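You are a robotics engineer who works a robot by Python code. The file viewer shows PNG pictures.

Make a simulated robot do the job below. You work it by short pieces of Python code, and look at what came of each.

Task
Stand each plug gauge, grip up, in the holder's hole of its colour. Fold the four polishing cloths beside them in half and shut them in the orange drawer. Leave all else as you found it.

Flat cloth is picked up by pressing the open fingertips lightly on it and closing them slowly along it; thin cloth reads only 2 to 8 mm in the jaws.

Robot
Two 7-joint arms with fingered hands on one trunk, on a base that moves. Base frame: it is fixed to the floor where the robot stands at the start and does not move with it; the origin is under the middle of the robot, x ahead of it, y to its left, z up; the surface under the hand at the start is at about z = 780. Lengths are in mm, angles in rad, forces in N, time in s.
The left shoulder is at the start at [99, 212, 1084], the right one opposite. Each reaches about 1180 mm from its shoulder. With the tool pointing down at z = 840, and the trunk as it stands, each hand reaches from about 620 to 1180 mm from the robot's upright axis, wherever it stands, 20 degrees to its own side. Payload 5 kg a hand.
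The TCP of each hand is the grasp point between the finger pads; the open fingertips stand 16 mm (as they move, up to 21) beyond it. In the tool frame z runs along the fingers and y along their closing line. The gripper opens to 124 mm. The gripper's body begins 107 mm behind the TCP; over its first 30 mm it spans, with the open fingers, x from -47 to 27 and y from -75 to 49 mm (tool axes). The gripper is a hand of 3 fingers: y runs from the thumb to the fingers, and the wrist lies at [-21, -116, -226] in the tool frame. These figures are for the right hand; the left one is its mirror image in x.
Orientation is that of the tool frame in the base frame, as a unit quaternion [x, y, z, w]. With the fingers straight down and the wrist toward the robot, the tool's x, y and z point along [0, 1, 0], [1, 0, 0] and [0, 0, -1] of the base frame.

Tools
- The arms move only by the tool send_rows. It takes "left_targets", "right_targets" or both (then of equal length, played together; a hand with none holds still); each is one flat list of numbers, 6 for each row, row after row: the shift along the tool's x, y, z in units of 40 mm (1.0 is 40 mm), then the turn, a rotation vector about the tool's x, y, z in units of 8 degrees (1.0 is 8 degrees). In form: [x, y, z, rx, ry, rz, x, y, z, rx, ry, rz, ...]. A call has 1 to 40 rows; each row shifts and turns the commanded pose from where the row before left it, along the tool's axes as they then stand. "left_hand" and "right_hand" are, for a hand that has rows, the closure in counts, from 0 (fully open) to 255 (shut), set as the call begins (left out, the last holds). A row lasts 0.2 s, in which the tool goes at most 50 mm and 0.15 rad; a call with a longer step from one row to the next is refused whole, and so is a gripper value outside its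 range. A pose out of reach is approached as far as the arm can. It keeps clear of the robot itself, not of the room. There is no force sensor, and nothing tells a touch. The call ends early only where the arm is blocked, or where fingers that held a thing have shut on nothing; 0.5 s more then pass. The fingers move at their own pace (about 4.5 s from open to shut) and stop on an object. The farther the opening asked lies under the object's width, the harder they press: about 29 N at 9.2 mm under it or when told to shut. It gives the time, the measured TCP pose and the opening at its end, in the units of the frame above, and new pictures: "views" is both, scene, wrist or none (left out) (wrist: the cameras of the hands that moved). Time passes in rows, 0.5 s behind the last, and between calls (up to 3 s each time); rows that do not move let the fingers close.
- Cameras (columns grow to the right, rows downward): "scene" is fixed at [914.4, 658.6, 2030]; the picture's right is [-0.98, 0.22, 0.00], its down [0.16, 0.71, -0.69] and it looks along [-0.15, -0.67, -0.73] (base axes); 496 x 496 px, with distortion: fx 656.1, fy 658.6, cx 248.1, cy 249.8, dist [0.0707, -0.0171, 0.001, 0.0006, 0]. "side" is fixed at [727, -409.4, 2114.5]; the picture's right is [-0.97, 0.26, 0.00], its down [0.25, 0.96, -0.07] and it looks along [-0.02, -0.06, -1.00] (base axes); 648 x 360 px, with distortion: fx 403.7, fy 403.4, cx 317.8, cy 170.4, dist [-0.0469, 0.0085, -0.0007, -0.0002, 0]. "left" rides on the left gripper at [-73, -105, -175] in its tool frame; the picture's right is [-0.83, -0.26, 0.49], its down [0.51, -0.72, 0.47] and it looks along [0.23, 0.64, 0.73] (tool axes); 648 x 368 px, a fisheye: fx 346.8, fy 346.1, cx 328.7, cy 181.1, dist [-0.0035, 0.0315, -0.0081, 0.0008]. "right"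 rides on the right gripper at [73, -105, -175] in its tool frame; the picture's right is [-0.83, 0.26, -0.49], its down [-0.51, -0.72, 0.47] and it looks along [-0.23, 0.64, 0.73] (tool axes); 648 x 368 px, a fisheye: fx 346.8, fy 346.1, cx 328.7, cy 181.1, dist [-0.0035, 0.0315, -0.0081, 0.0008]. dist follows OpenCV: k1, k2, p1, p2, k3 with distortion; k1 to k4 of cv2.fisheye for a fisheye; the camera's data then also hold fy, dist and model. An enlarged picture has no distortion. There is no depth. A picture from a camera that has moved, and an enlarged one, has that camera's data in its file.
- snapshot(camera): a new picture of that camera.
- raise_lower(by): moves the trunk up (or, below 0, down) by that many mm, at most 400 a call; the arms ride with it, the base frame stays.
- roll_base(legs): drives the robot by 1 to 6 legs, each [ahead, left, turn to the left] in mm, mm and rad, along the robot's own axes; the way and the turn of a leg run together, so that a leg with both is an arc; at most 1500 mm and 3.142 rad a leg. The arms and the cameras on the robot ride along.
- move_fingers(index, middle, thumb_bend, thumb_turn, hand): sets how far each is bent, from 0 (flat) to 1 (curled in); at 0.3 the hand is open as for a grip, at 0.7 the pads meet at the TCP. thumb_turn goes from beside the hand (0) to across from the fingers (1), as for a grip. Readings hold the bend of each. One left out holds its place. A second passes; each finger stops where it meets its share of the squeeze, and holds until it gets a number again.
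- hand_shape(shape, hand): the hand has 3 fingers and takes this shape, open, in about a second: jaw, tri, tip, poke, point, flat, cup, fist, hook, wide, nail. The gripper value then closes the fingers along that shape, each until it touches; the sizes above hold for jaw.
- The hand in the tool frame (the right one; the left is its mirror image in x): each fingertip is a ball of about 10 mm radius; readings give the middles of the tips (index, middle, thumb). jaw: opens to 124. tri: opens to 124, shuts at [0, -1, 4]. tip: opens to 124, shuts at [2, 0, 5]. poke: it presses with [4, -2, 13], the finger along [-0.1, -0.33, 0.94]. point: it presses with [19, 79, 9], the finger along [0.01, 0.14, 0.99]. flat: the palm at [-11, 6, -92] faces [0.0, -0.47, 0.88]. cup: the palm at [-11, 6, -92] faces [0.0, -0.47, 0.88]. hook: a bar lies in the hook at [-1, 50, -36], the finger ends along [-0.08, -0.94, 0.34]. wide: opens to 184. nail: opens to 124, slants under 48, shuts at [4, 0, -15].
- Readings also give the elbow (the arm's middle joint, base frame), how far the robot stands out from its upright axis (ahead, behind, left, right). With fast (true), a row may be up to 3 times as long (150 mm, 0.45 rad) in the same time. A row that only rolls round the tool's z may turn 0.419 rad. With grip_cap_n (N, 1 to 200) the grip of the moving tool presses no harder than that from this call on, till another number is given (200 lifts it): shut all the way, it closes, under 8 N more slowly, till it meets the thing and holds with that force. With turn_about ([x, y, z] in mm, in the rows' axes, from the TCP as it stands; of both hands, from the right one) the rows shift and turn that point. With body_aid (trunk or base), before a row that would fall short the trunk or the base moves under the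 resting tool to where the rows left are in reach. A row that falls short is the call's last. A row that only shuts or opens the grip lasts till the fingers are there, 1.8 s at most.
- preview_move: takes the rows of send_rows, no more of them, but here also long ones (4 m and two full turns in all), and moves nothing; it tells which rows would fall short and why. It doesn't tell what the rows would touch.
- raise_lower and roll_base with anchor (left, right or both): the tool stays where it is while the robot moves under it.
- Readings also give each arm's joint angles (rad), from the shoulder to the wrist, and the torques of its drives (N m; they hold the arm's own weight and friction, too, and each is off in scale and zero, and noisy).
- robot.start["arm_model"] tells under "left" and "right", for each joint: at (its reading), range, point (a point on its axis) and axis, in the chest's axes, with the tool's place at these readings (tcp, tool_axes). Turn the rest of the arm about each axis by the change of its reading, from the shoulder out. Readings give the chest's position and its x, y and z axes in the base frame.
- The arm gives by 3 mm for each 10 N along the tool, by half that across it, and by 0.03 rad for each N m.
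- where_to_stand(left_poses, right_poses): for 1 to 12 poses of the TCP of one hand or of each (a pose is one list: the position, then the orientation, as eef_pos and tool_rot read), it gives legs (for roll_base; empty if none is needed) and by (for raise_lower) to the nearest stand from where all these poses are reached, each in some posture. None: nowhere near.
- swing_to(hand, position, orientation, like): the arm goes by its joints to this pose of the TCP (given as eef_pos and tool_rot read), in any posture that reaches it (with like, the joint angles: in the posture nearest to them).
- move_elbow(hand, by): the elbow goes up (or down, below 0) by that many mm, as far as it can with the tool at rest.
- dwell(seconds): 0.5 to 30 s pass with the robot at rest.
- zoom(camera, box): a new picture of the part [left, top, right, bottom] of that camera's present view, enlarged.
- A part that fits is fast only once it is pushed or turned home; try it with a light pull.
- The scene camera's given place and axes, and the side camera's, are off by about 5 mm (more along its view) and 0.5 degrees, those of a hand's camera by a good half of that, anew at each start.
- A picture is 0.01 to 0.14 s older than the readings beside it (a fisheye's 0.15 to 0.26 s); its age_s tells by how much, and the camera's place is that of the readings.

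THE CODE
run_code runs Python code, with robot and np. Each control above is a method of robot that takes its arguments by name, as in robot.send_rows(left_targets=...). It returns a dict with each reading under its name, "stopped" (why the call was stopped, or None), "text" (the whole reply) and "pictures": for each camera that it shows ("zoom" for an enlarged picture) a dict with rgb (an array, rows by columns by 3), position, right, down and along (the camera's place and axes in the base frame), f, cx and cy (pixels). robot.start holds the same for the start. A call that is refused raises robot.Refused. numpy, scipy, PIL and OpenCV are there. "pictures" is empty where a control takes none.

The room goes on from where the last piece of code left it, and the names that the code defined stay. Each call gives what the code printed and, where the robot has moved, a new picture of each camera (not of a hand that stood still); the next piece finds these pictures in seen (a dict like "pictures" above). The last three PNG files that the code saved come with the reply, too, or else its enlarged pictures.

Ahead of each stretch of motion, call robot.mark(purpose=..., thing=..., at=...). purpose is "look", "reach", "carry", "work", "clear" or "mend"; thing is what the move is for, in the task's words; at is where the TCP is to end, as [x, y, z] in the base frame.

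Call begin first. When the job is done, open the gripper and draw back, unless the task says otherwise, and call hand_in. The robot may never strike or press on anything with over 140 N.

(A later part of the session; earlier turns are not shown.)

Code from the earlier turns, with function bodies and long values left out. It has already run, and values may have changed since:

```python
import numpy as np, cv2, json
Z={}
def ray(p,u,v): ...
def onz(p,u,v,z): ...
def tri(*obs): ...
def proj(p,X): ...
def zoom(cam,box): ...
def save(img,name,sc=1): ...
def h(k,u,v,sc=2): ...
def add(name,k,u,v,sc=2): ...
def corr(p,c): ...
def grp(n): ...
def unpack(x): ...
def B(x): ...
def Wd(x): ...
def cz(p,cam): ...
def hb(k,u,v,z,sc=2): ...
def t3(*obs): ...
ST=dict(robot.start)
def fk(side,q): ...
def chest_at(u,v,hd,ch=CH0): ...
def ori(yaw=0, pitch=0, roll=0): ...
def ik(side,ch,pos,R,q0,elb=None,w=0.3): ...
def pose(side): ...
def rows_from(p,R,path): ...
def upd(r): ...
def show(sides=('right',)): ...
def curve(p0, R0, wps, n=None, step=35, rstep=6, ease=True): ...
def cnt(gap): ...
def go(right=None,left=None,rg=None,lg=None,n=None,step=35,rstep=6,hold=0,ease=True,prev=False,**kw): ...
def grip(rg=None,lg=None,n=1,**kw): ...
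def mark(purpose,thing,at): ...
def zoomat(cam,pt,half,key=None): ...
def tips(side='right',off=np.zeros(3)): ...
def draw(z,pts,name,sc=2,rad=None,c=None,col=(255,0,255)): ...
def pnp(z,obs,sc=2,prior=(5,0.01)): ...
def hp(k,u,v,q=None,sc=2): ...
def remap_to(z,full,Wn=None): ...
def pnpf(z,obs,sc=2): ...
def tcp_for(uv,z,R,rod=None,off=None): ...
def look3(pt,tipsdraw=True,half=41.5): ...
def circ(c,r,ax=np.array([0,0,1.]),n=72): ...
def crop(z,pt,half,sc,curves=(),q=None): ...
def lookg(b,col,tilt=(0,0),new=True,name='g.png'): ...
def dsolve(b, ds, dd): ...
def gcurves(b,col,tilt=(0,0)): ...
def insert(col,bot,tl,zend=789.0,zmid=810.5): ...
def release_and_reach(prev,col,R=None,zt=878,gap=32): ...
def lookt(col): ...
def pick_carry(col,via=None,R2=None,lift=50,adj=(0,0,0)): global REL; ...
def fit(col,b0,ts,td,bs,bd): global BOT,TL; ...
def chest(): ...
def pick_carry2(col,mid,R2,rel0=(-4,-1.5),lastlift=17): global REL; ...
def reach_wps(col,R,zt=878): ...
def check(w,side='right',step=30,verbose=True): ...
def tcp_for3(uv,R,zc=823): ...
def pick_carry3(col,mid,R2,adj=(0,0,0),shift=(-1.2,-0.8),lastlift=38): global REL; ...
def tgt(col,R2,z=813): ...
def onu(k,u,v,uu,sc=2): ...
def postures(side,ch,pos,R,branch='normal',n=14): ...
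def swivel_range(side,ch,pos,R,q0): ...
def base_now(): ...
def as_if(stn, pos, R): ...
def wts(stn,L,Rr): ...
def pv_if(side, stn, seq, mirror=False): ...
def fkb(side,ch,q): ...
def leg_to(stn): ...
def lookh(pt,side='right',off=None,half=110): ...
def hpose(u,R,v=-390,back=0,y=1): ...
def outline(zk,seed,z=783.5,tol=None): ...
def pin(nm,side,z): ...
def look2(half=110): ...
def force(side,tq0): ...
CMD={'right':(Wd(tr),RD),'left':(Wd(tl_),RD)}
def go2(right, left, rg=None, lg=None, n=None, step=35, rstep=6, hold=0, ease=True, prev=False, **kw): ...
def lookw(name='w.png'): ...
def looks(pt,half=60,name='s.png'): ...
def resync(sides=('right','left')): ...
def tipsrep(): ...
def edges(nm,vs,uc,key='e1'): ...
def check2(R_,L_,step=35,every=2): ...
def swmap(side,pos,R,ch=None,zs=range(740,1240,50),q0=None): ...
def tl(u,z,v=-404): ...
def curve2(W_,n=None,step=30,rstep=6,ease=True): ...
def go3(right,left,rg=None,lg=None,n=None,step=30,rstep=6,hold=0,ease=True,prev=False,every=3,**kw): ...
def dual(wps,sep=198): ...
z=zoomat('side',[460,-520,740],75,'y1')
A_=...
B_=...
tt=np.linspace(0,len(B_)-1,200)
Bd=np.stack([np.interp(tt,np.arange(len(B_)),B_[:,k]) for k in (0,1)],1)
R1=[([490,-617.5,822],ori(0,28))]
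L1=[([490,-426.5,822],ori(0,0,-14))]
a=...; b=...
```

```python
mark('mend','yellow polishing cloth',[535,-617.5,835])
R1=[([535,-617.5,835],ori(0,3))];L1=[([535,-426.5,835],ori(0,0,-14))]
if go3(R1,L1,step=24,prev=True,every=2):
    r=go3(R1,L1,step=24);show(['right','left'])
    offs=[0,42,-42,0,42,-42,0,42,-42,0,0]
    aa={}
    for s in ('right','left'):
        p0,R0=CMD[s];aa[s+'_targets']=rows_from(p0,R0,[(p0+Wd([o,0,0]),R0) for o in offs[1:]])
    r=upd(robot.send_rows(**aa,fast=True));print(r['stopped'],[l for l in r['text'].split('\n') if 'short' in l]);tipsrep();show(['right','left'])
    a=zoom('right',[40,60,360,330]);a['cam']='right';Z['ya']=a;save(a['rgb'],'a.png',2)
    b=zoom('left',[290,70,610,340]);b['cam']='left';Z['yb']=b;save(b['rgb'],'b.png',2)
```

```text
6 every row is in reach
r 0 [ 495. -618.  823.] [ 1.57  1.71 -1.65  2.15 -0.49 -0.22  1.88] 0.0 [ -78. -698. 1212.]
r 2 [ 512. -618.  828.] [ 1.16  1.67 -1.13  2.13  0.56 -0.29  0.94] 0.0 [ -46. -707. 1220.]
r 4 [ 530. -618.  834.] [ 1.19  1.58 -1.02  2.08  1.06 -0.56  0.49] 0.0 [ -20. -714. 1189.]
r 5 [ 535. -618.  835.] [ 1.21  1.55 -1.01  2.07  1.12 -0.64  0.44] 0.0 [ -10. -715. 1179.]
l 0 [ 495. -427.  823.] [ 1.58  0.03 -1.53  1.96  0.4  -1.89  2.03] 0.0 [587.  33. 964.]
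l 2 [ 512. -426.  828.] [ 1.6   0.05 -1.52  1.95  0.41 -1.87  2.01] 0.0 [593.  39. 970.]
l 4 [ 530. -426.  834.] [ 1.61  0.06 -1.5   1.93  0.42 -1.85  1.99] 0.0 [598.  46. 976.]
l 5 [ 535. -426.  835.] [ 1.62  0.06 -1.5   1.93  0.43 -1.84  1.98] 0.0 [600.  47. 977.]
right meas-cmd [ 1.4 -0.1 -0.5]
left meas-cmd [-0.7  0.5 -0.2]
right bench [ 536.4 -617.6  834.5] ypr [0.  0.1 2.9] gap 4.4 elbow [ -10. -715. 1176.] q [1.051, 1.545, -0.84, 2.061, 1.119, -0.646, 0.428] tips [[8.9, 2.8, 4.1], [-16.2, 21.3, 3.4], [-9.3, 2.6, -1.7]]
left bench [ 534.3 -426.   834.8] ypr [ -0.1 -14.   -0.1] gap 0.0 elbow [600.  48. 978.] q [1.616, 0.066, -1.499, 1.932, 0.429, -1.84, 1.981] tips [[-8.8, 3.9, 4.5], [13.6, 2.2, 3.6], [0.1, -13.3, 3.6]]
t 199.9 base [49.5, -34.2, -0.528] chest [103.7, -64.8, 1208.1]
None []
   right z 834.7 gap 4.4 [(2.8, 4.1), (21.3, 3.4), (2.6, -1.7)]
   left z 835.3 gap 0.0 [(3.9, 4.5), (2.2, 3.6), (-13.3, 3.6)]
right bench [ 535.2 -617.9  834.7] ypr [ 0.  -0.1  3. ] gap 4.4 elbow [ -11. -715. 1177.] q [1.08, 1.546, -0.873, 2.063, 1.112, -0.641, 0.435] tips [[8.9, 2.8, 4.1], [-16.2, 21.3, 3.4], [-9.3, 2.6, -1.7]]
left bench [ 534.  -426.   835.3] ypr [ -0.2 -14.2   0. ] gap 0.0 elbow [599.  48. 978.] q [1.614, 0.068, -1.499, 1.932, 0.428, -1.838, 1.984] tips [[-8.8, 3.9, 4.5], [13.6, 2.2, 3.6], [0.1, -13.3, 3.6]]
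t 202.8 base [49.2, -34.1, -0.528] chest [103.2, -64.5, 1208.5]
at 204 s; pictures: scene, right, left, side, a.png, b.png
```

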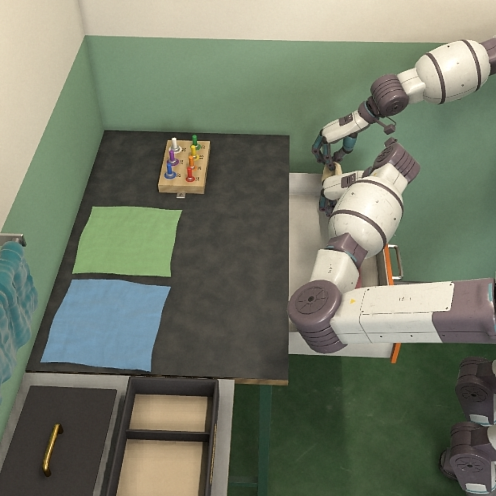

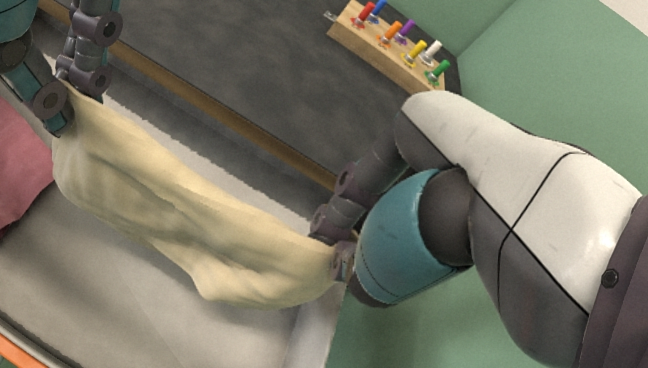

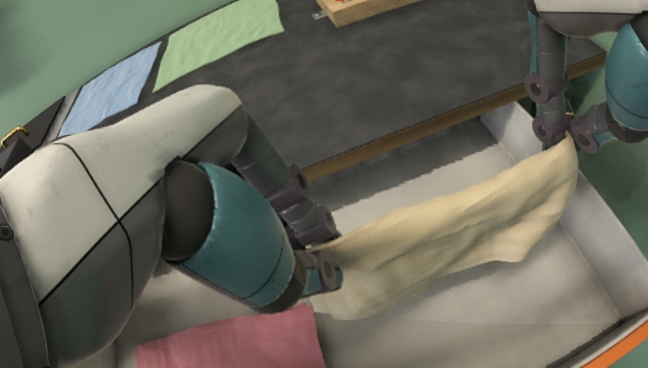

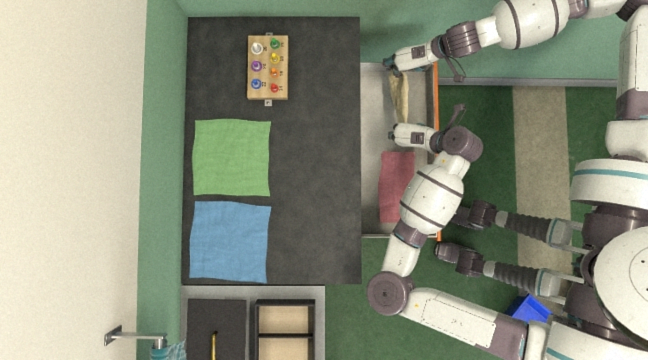

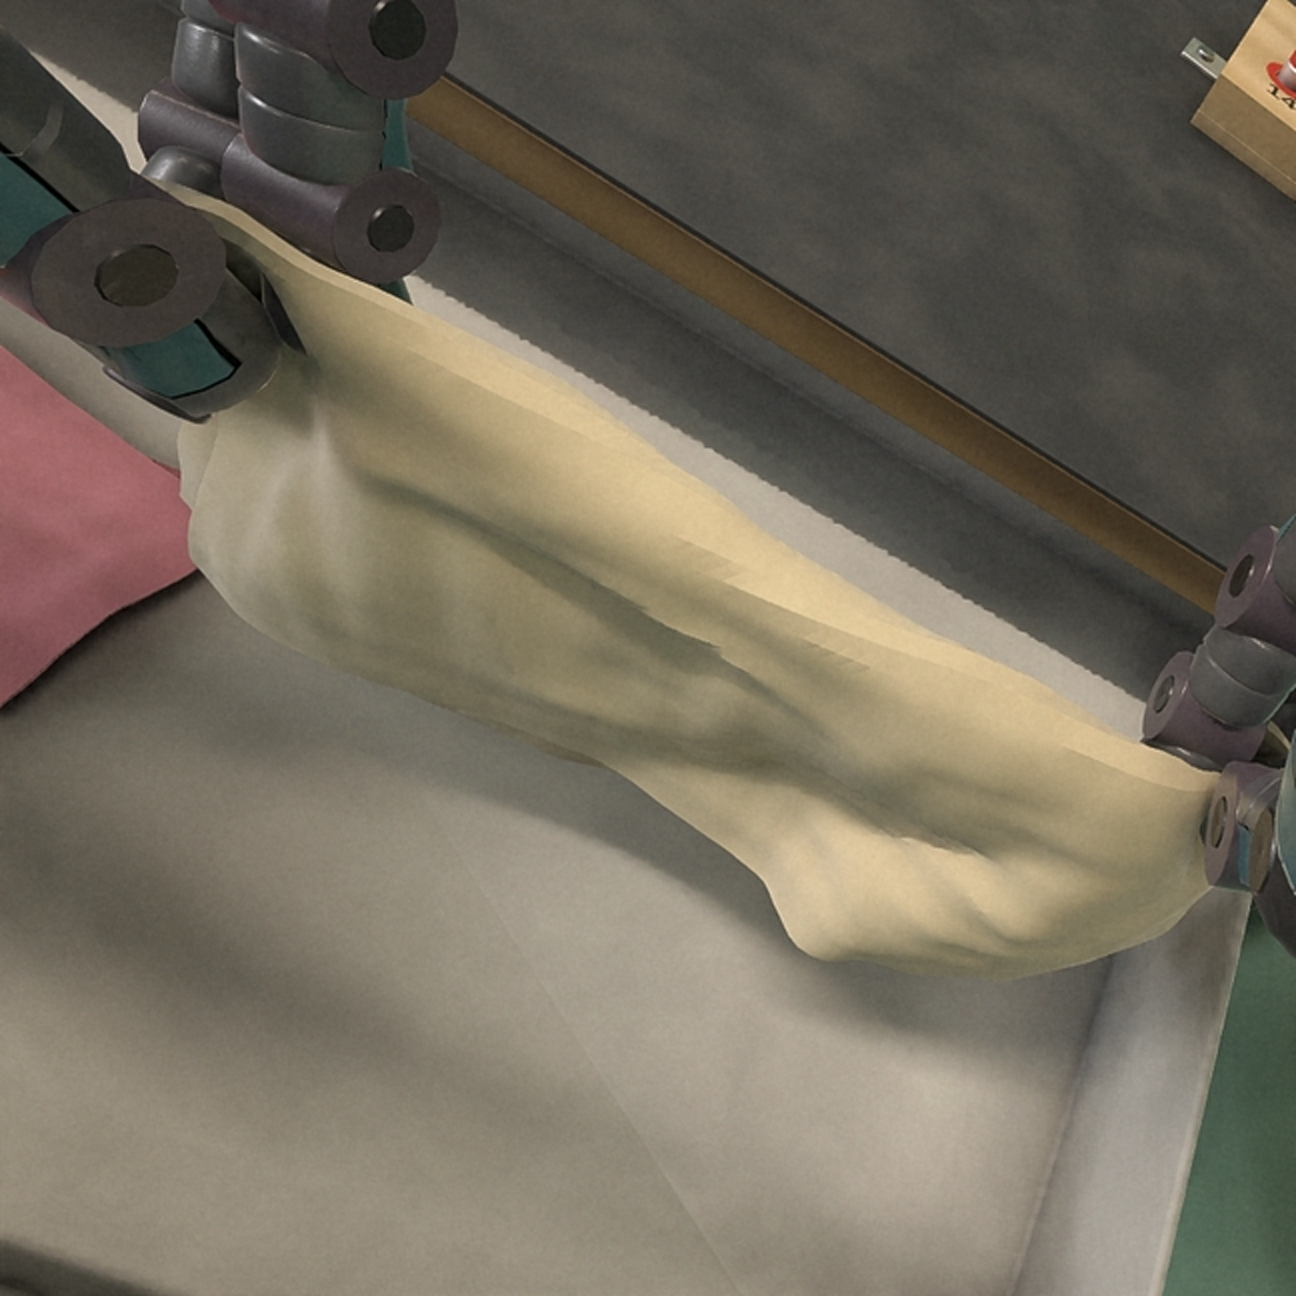

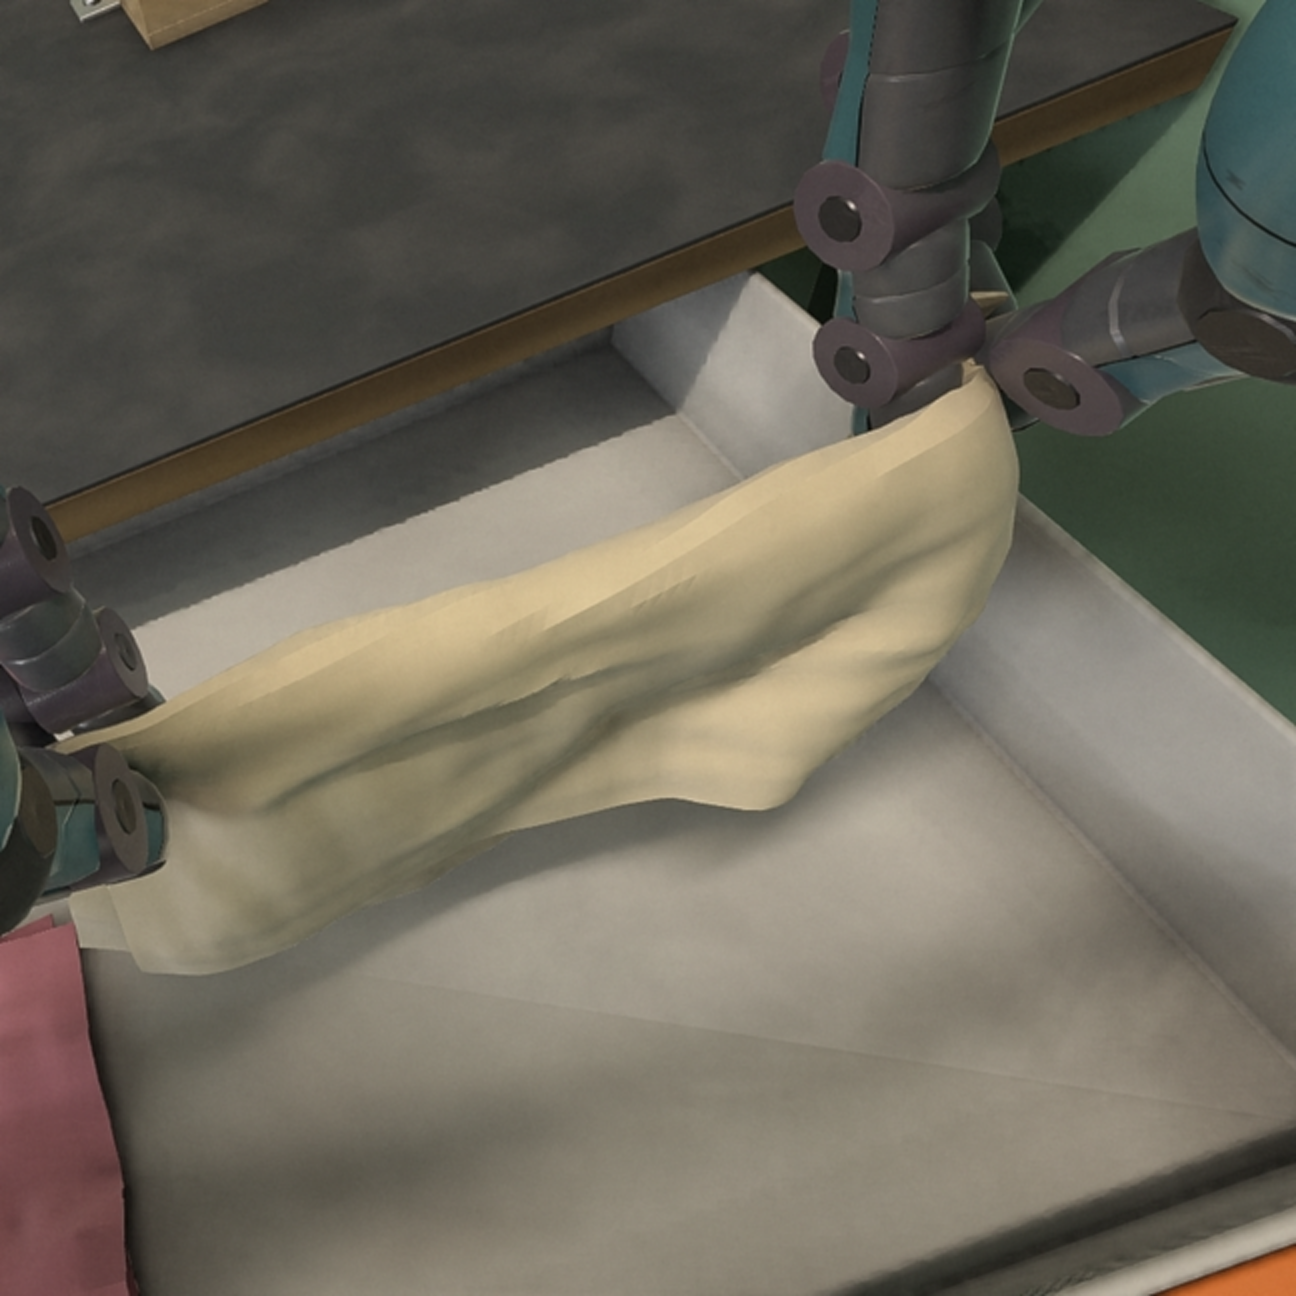

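```python
for p,ro in [(-15,-14),(-28,-14),(-20,-25)]:
    print(p,ro);swmap('left',[366,-426,838],ori(0,p,ro),zs=range(880,1200,70))
swmap('right',[366,-617,838],ori(0,-15),zs=range(1100,1400,70))
print(ST['text'][-900:])
```

```text
-15 -14
left [366, -426, 838]
   880 [ 1.35 -0.08 -1.39  2.05  0.43 -2.04  1.97] 0.0 [509.   2. 880.]
   950 [ 1.54 -0.05 -1.51  2.05  0.62 -1.93  2.17] 0.0 [564.  -2. 950.]
   1020 [ 1.72 -0.05 -1.62  2.05  0.77 -1.81  2.31] 0.0 [ 599.  -11. 1020.]
   1090 [ 1.88 -0.07 -1.72  2.05  0.88 -1.68  2.43] 0.0 [ 617.  -24. 1090.]
   1160 [ 2.03 -0.1  -1.82  2.05  0.98 -1.55  2.54] 0.0 [ 622.  -40. 1160.]
-28 -14
left [366, -426, 838]
   880 [ 1.35 -0.03 -1.29  2.02  0.66 -1.92  1.94] 0.0 [519.  23. 880.]
   950 [ 1.54  0.01 -1.43  2.02  0.83 -1.78  2.1 ] 0.0 [576.  26. 950.]
   1020 [ 1.71  0.02 -1.56  2.02  0.95 -1.63  2.22] 0.0 [ 611.   23. 1020.]
   1090 [ 1.88  0.02 -1.68  2.02  1.04 -1.49  2.31] 0.0 [ 632.   13. 1090.]
   1160 [ 2.03 -0.01 -1.79  2.02  1.13 -1.34  2.39] 0.0 [ 638.   -1. 1160.]
-20 -25
left [366, -426, 838]
   880 [ 1.36  0.04 -1.4   2.14  0.46 -1.8   2.04] 0.0 [531.  55. 880.]
   950 [ 1.55  0.06 -1.53  2.14  0.59 -1.69  2.22] 0.0 [583.  50. 950.]
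   1020 [ 1.72  0.06 -1.65  2.14  0.69 -1.58  2.37] 0.0 [ 617.   39. 1020.]
   1090 [ 1.88  0.04 -1.76  2.14  0.76 -1.47  2.5 ] 0.0 [ 635.   24. 1090.]
   1160 [ 2.04 -0.   -1.87  2.14  0.82 -1.34  2.63] 0.0 [ 640.    4. 1160.]
right [366, -617, 838]
   1100 [ 2.75  1.9  -2.36  2.22  1.26 -1.18  0.15] 0.0 [-129. -666. 1100.]
   1170 [ 2.27  1.8  -2.    2.22  1.3  -1.02  0.21] 0.0 [-120. -681. 1170.]
   1240 [ 1.54  1.78 -1.37  2.22  1.34 -0.85  0.26] 0.0 [-100. -688. 1240.]
   1310 [ 0.91  1.86 -0.87  2.22  1.38 -0.67  0.31] 0.0 [ -66. -688. 1310.]
   1380 [ 0.55  2.   -0.63  2.22  1.4  -0.47  0.38] 0.0 [ -16. -679. 1380.]
left_joint torques: [31.2, -5.17, 14.4, 9.89, -1.18, 1.06, -0.13]
left_elbow: [590.9, -109.0, 978.1]
right_eef_pos: [357.0, -735.4, 834.7]
right_tool_rot: [0.793, 0.609, 0.015, 0.021]
right_finger_gap: 4.4
right_shape: jaw
right_bend: [0.71, 0.64, 0.75, 1.0]
right_fingertips: [[8.9, 2.8, 4.1], [-16.2, 21.3, 3.4], [-9.3, 2.6, -1.7]]
right_joint angles: [1.08, 1.546, -0.873, 2.063, 1.112, -0.641, 0.435]
right_joint torques: [25.43, 21.85, 16.33, 2.28, -0.69, 1.66, -0.21]
right_elbow: [-196.0, -688.0, 1177.0]
left joints allow a turn about the tool's z of: [6.283, -0.873]
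right joints allow a turn about the tool's z of: [2.443, -3.316]
trunk travel left (down, up): [-393.0, 171.0]
robot x, y, heading: [49.2, -34.1, -0.528]
stands out: [690.0, 270.0, 290.0, 770.0]
chest position: [103.2, -64.5, 1208.5]
chest axes: [[0.7462, -0.4372, -0.5021], [0.5055, 0.8628, 0.0], [0.4332, -0.2538, 0.8648]]
at 204 s; pictures: none, as the robot has not moved
```

```python
print('bump',t3(h('ya',820,958),h('yb',772,808)))
print('near left',t3(h('ya',215,590),h('yb',145,972)))
print('far left',t3(h('ya',181,497),h('yb',76,947)))
z=zoomat('side',[535,-520,760],60,'y1');save(z['rgb'],'c.png',2.5)
R1=[([430,-617.5,828],ori(0,0)),([378,-617.5,824],ori(0,-2))];L1=[([430,-426.5,828],ori(0,-9,-18)),([378,-426.5,824],ori(0,-15,-20))]
go3(R1,L1,step=20,prev=True,every=2)
```

```text
bump (array([ 500.6, -567.4,  756.6]), array([0.2, 0.2]))
near left (array([ 529.8, -405.4,  719.1]), array([0.1, 0.1]))
far left (array([ 540.1, -390.4,  731.3]), array([0.8, 0.8]))
10 every row is in reach
r 0 [ 527. -618.  835.] [ 1.07  1.57 -0.88  2.08  1.11 -0.63  0.44] 0.0 [ -16. -715. 1185.]
r 2 [ 495. -618.  832.] [ 1.05  1.64 -0.91  2.12  1.11 -0.57  0.46] 0.0 [ -35. -711. 1215.]
r 4 [ 456. -618.  830.] [ 1.03  1.73 -0.96  2.17  1.11 -0.5   0.49] 0.0 [ -54. -703. 1250.]
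r 6 [ 418. -618.  827.] [ 1.02  1.81 -1.02  2.21  1.1  -0.43  0.5 ] 0.0 [ -71. -693. 1283.]
r 8 [ 386. -618.  825.] [ 1.01  1.88 -1.07  2.24  1.09 -0.38  0.5 ] 0.0 [ -83. -683. 1308.]
r 9 [ 378. -618.  824.] [ 1.01  1.89 -1.08  2.25  1.09 -0.37  0.5 ] 0.0 [ -86. -681. 1314.]
l 0 [ 527. -426.  835.] [ 1.61  0.06 -1.5   1.94  0.43 -1.84  1.99] 0.0 [598.  47. 976.]
l 2 [ 495. -426.  832.] [ 1.58  0.05 -1.49  1.98  0.44 -1.85  2.02] 0.0 [590.  44. 963.]
l 4 [ 456. -427.  830.] [ 1.54  0.04 -1.49  2.02  0.45 -1.86  2.05] 0.0 [579.  39. 948.]
l 6 [ 418. -427.  827.] [ 1.5   0.02 -1.49  2.06  0.46 -1.86  2.09] 0.0 [566.  35. 931.]
l 8 [ 386. -426.  825.] [ 1.46  0.01 -1.49  2.08  0.48 -1.85  2.11] 0.0 [555.  34. 917.]
l 9 [ 378. -426.  824.] [ 1.45  0.01 -1.49  2.09  0.48 -1.85  2.11] 0.0 [553.  33. 914.]
at 204 s; pictures: scene, side, c.png
```

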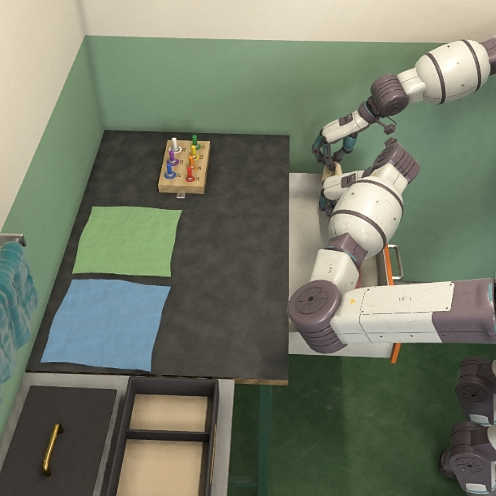

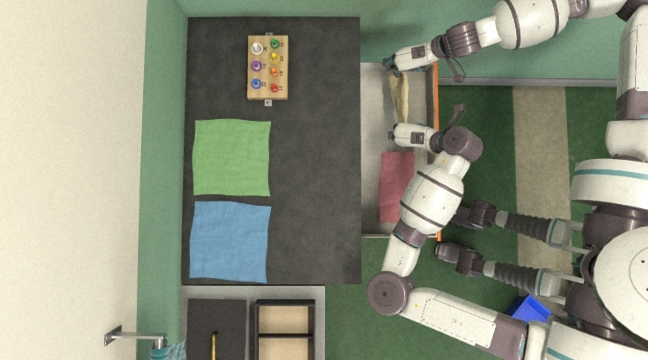

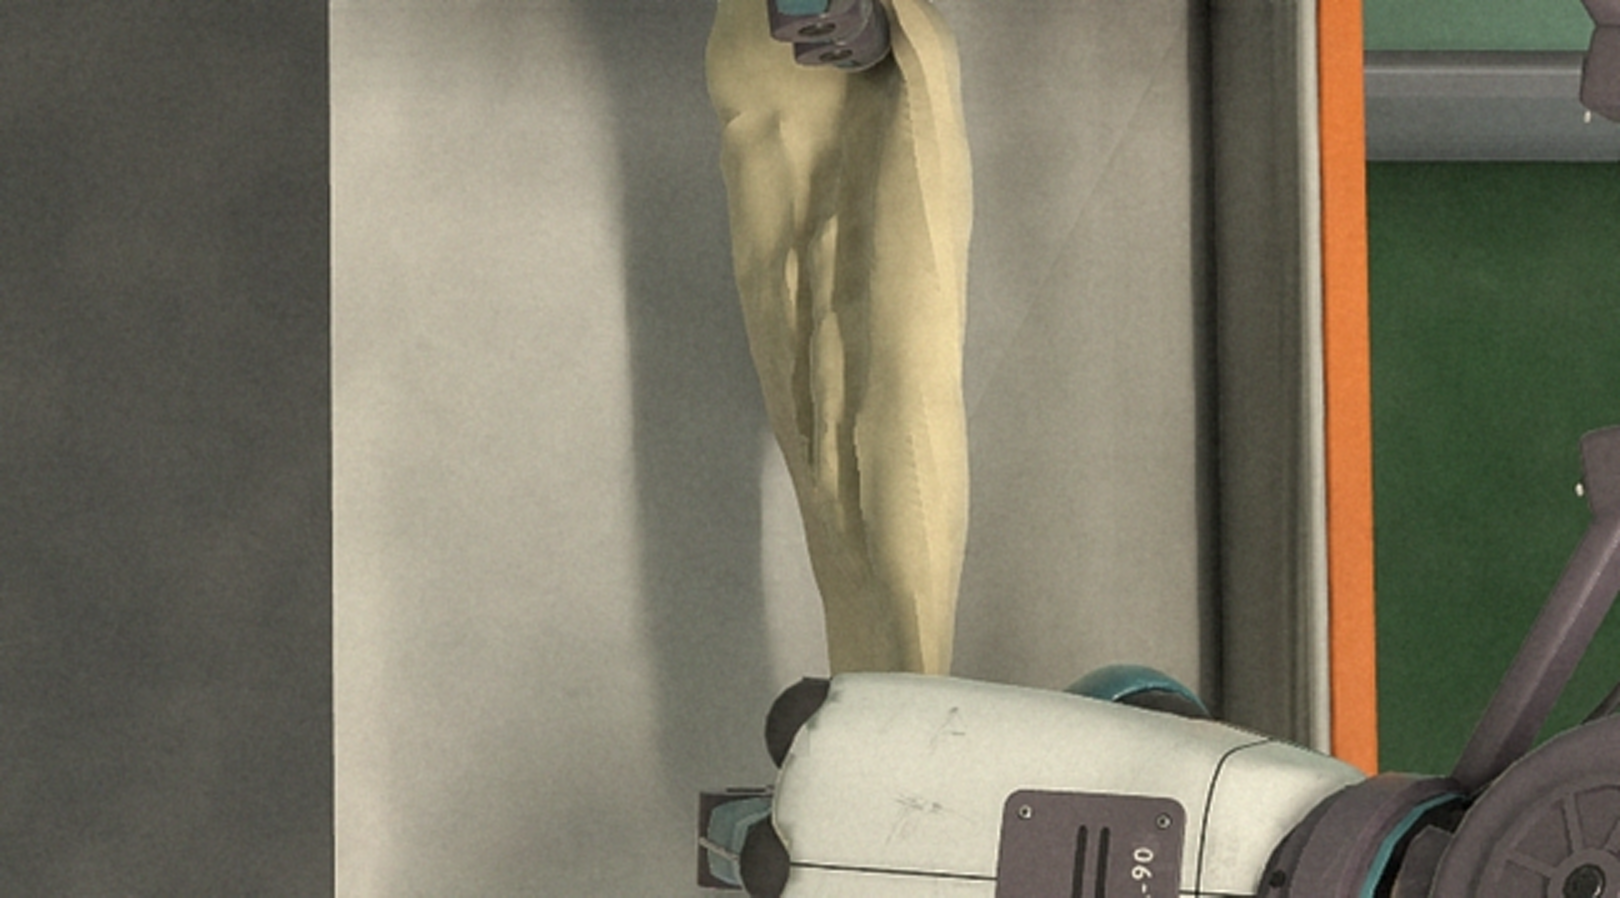

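```python
def enh(im):
    im=im.astype(np.uint8);lab=cv2.cvtColor(im,cv2.COLOR_RGB2LAB);lab[...,0]=cv2.createCLAHE(3,(4,4)).apply(lab[...,0]);return cv2.cvtColor(lab,cv2.COLOR_LAB2RGB)
a1=zoom('right',[150,200,350,340]);a3=zoom('right',[30,100,170,260])
save(np.hstack([enh(a3['rgb']),enh(a1['rgb'])]),'a.png',1.5)
b1=zoom('left',[450,130,600,290]);b3=zoom('left',[290,220,440,340])
save(np.hstack([enh(b3['rgb']),enh(b1['rgb'])]),'b.png',1.5)
looks([535,-560,770],42)
```

```text
at 204 s; pictures: a.png, b.png, s.png
```

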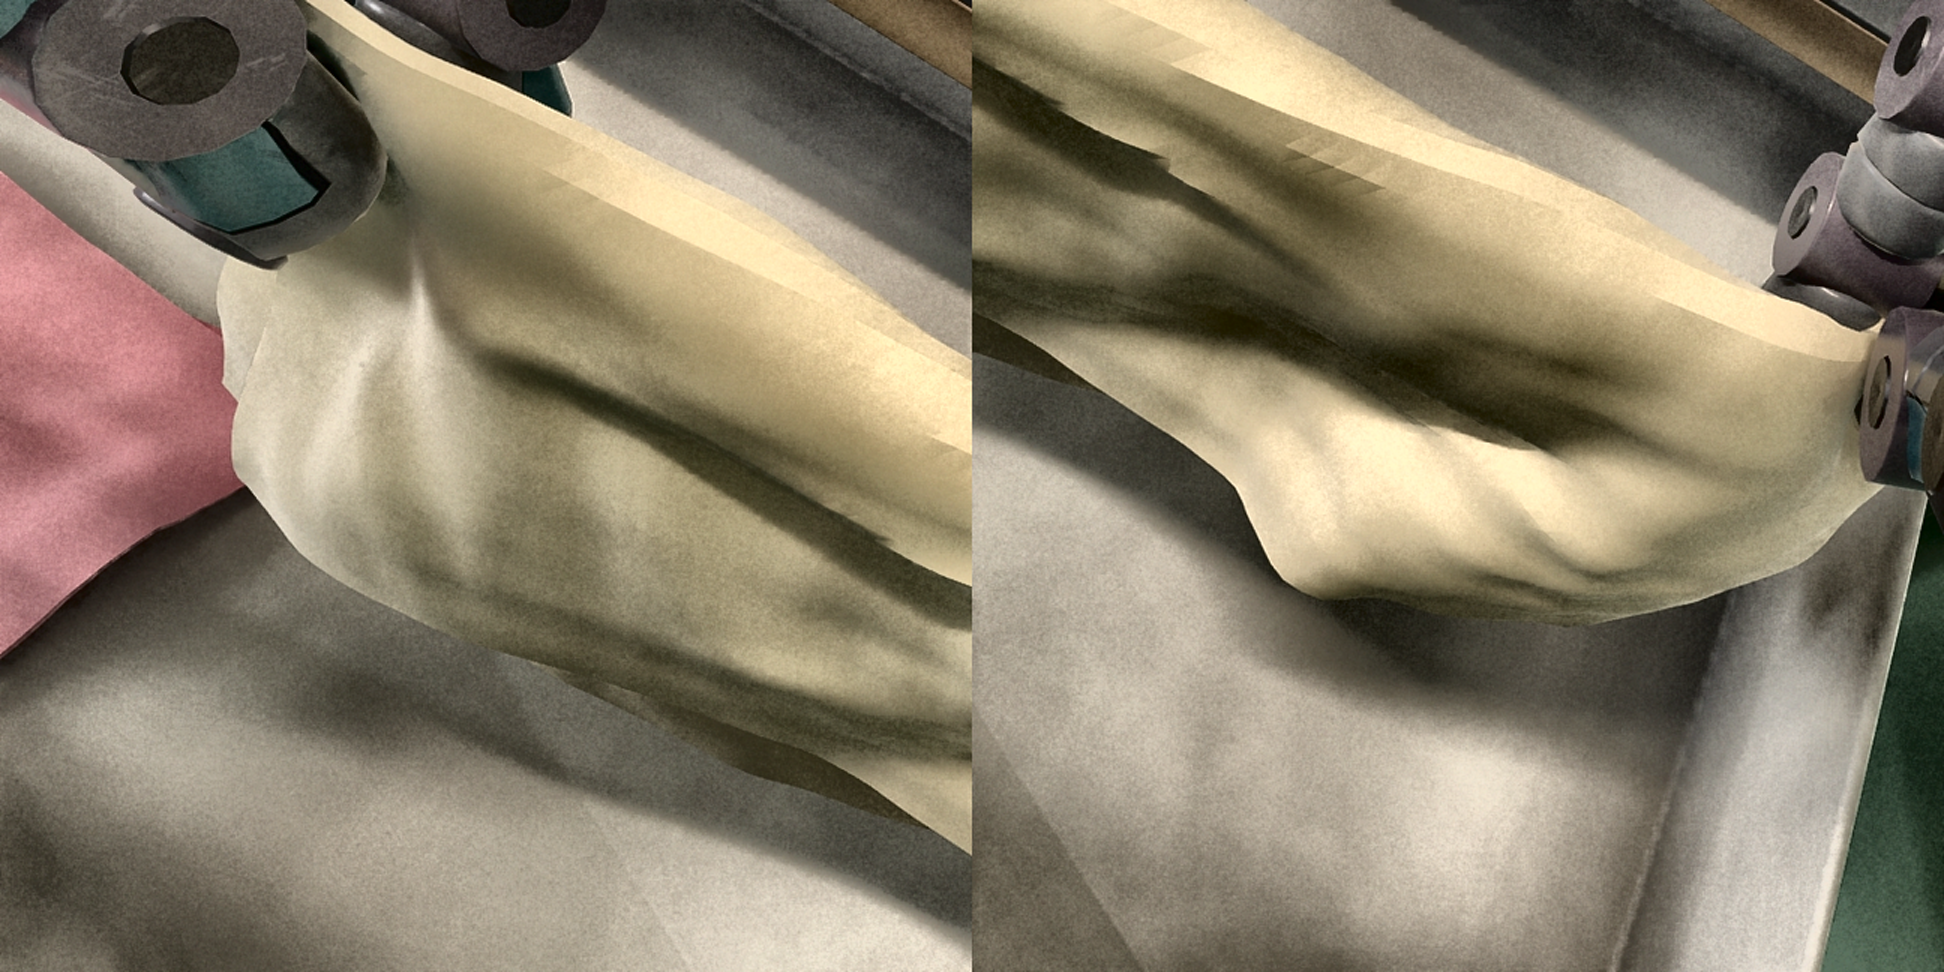

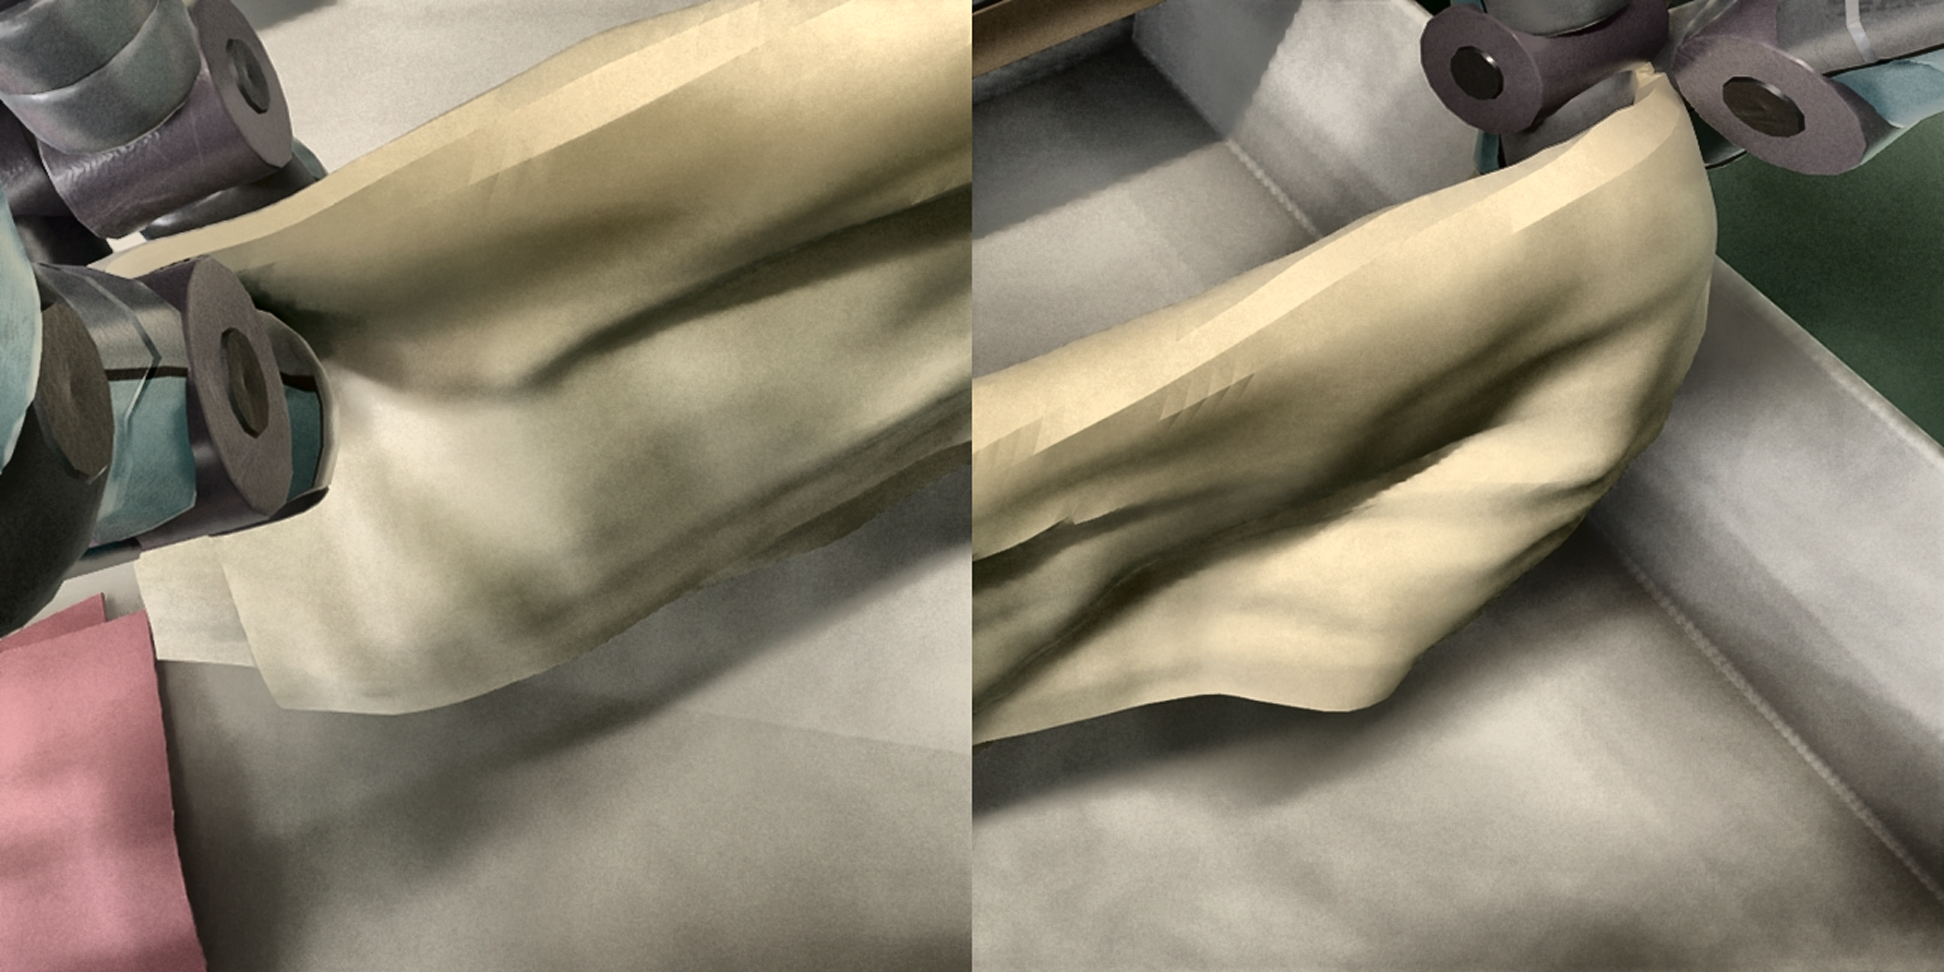

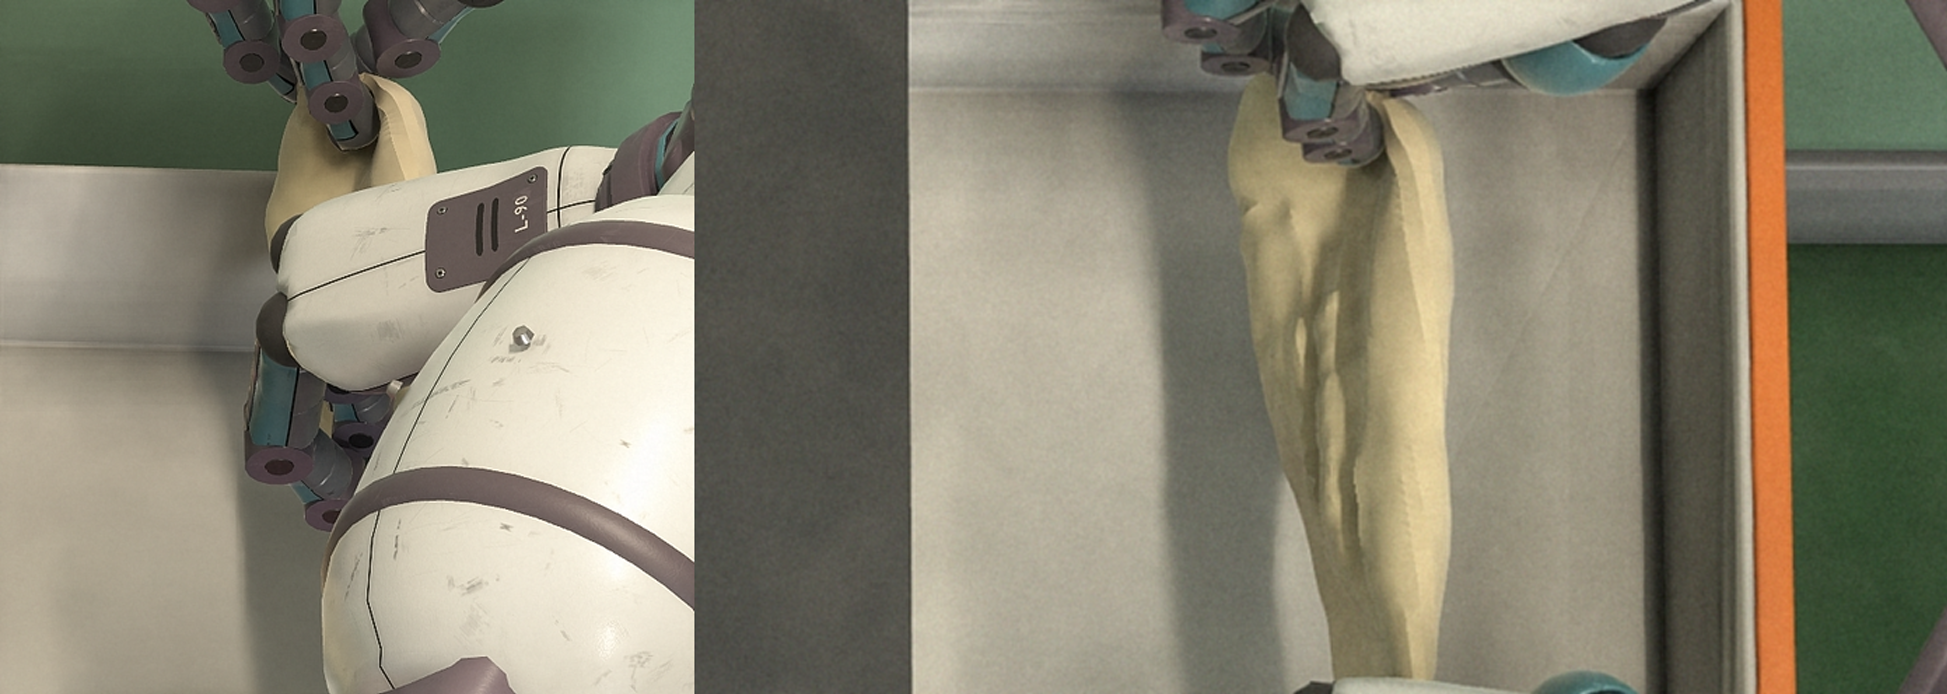

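```python
R1=[([465,-606,818],ori(-52,-3))];L1=[([458,-412,818],ori(0,-6,-14))]
mark('carry','yellow polishing cloth',[556,-604,693])
if go3(R1,L1,step=20,rstep=7,prev=True,every=2):
    r=go3(R1,L1,step=20,rstep=7);show(['right','left'])
    a=zoom('right',[0,0,368,368]);a['cam']='right';Z['ya']=a
    b=zoom('left',[290,70,610,340]);b['cam']='left';Z['yb']=b;save(np.hstack([b['rgb'],a['rgb']]),'b.png',1.5)
    looks([460,-520,760],62)
```

```text
10 every row is in reach
r 0 [ 532. -617.  834.] [ 1.08  1.55 -0.88  2.08  1.06 -0.66  0.52] 0.0 [ -12. -715. 1180.]
r 2 [ 517. -615.  831.] [ 1.06  1.57 -0.88  2.14  0.88 -0.75  0.84] 0.0 [ -16. -715. 1185.]
r 4 [ 500. -612.  826.] [ 1.06  1.57 -0.89  2.2   0.75 -0.91  1.14] 0.0 [ -16. -715. 1184.]
r 6 [ 483. -609.  822.] [ 1.05  1.55 -0.89  2.25  0.69 -1.1   1.38] 0.0 [ -12. -715. 1177.]
r 8 [ 468. -607.  819.] [ 1.05  1.52 -0.89  2.28  0.68 -1.25  1.54] 0.0 [  -6. -716. 1167.]
r 9 [ 465. -606.  818.] [ 1.05  1.52 -0.89  2.28  0.68 -1.29  1.58] 0.0 [  -5. -716. 1164.]
l 0 [ 531. -426.  834.] [ 1.61  0.07 -1.5   1.93  0.43 -1.84  1.99] 0.0 [598.  47. 977.]
l 2 [ 515. -423.  831.] [ 1.6   0.06 -1.5   1.95  0.44 -1.86  2.  ] 0.0 [595.  47. 971.]
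l 4 [ 496. -419.  826.] [ 1.58  0.06 -1.5   1.98  0.45 -1.87  2.01] 0.0 [590.  45. 963.]
l 6 [ 478. -416.  822.] [ 1.56  0.05 -1.51  2.    0.45 -1.88  2.03] 0.0 [585.  44. 955.]
l 8 [ 462. -413.  819.] [ 1.54  0.05 -1.51  2.02  0.46 -1.89  2.04] 0.0 [581.  43. 949.]
l 9 [ 458. -412.  818.] [ 1.54  0.05 -1.51  2.02  0.46 -1.9   2.05] 0.0 [579.  43. 947.]
right meas-cmd [ 0.9 -0.1  0. ]
left meas-cmd [-0.6  0.1  0.8]
right bench [ 465.9 -606.1  818. ] ypr [-51.8   0.   -3. ] gap 4.4 elbow [  -5. -716. 1163.] q [1.033, 1.518, -0.866, 2.279, 0.686, -1.286, 1.576] tips [[9.2, 1.9, 2.6], [-16.2, 21.3, 3.4], [-9.3, 2.6, -1.7]]
left bench [ 457.4 -411.9  818.8] ypr [ -0.  -14.3  -5.8] gap 0.0 elbow [580.  42. 947.] q [1.543, 0.045, -1.511, 2.025, 0.457, -1.897, 2.049] tips [[-8.8, 3.9, 4.5], [13.6, 2.2, 3.6], [0.1, -13.3, 3.6]]
t 206.2 base [49.5, -34.2, -0.528] chest [103.6, -64.7, 1208.0]
at 206 s; pictures: scene, right, left, side, b.png, s.png
```

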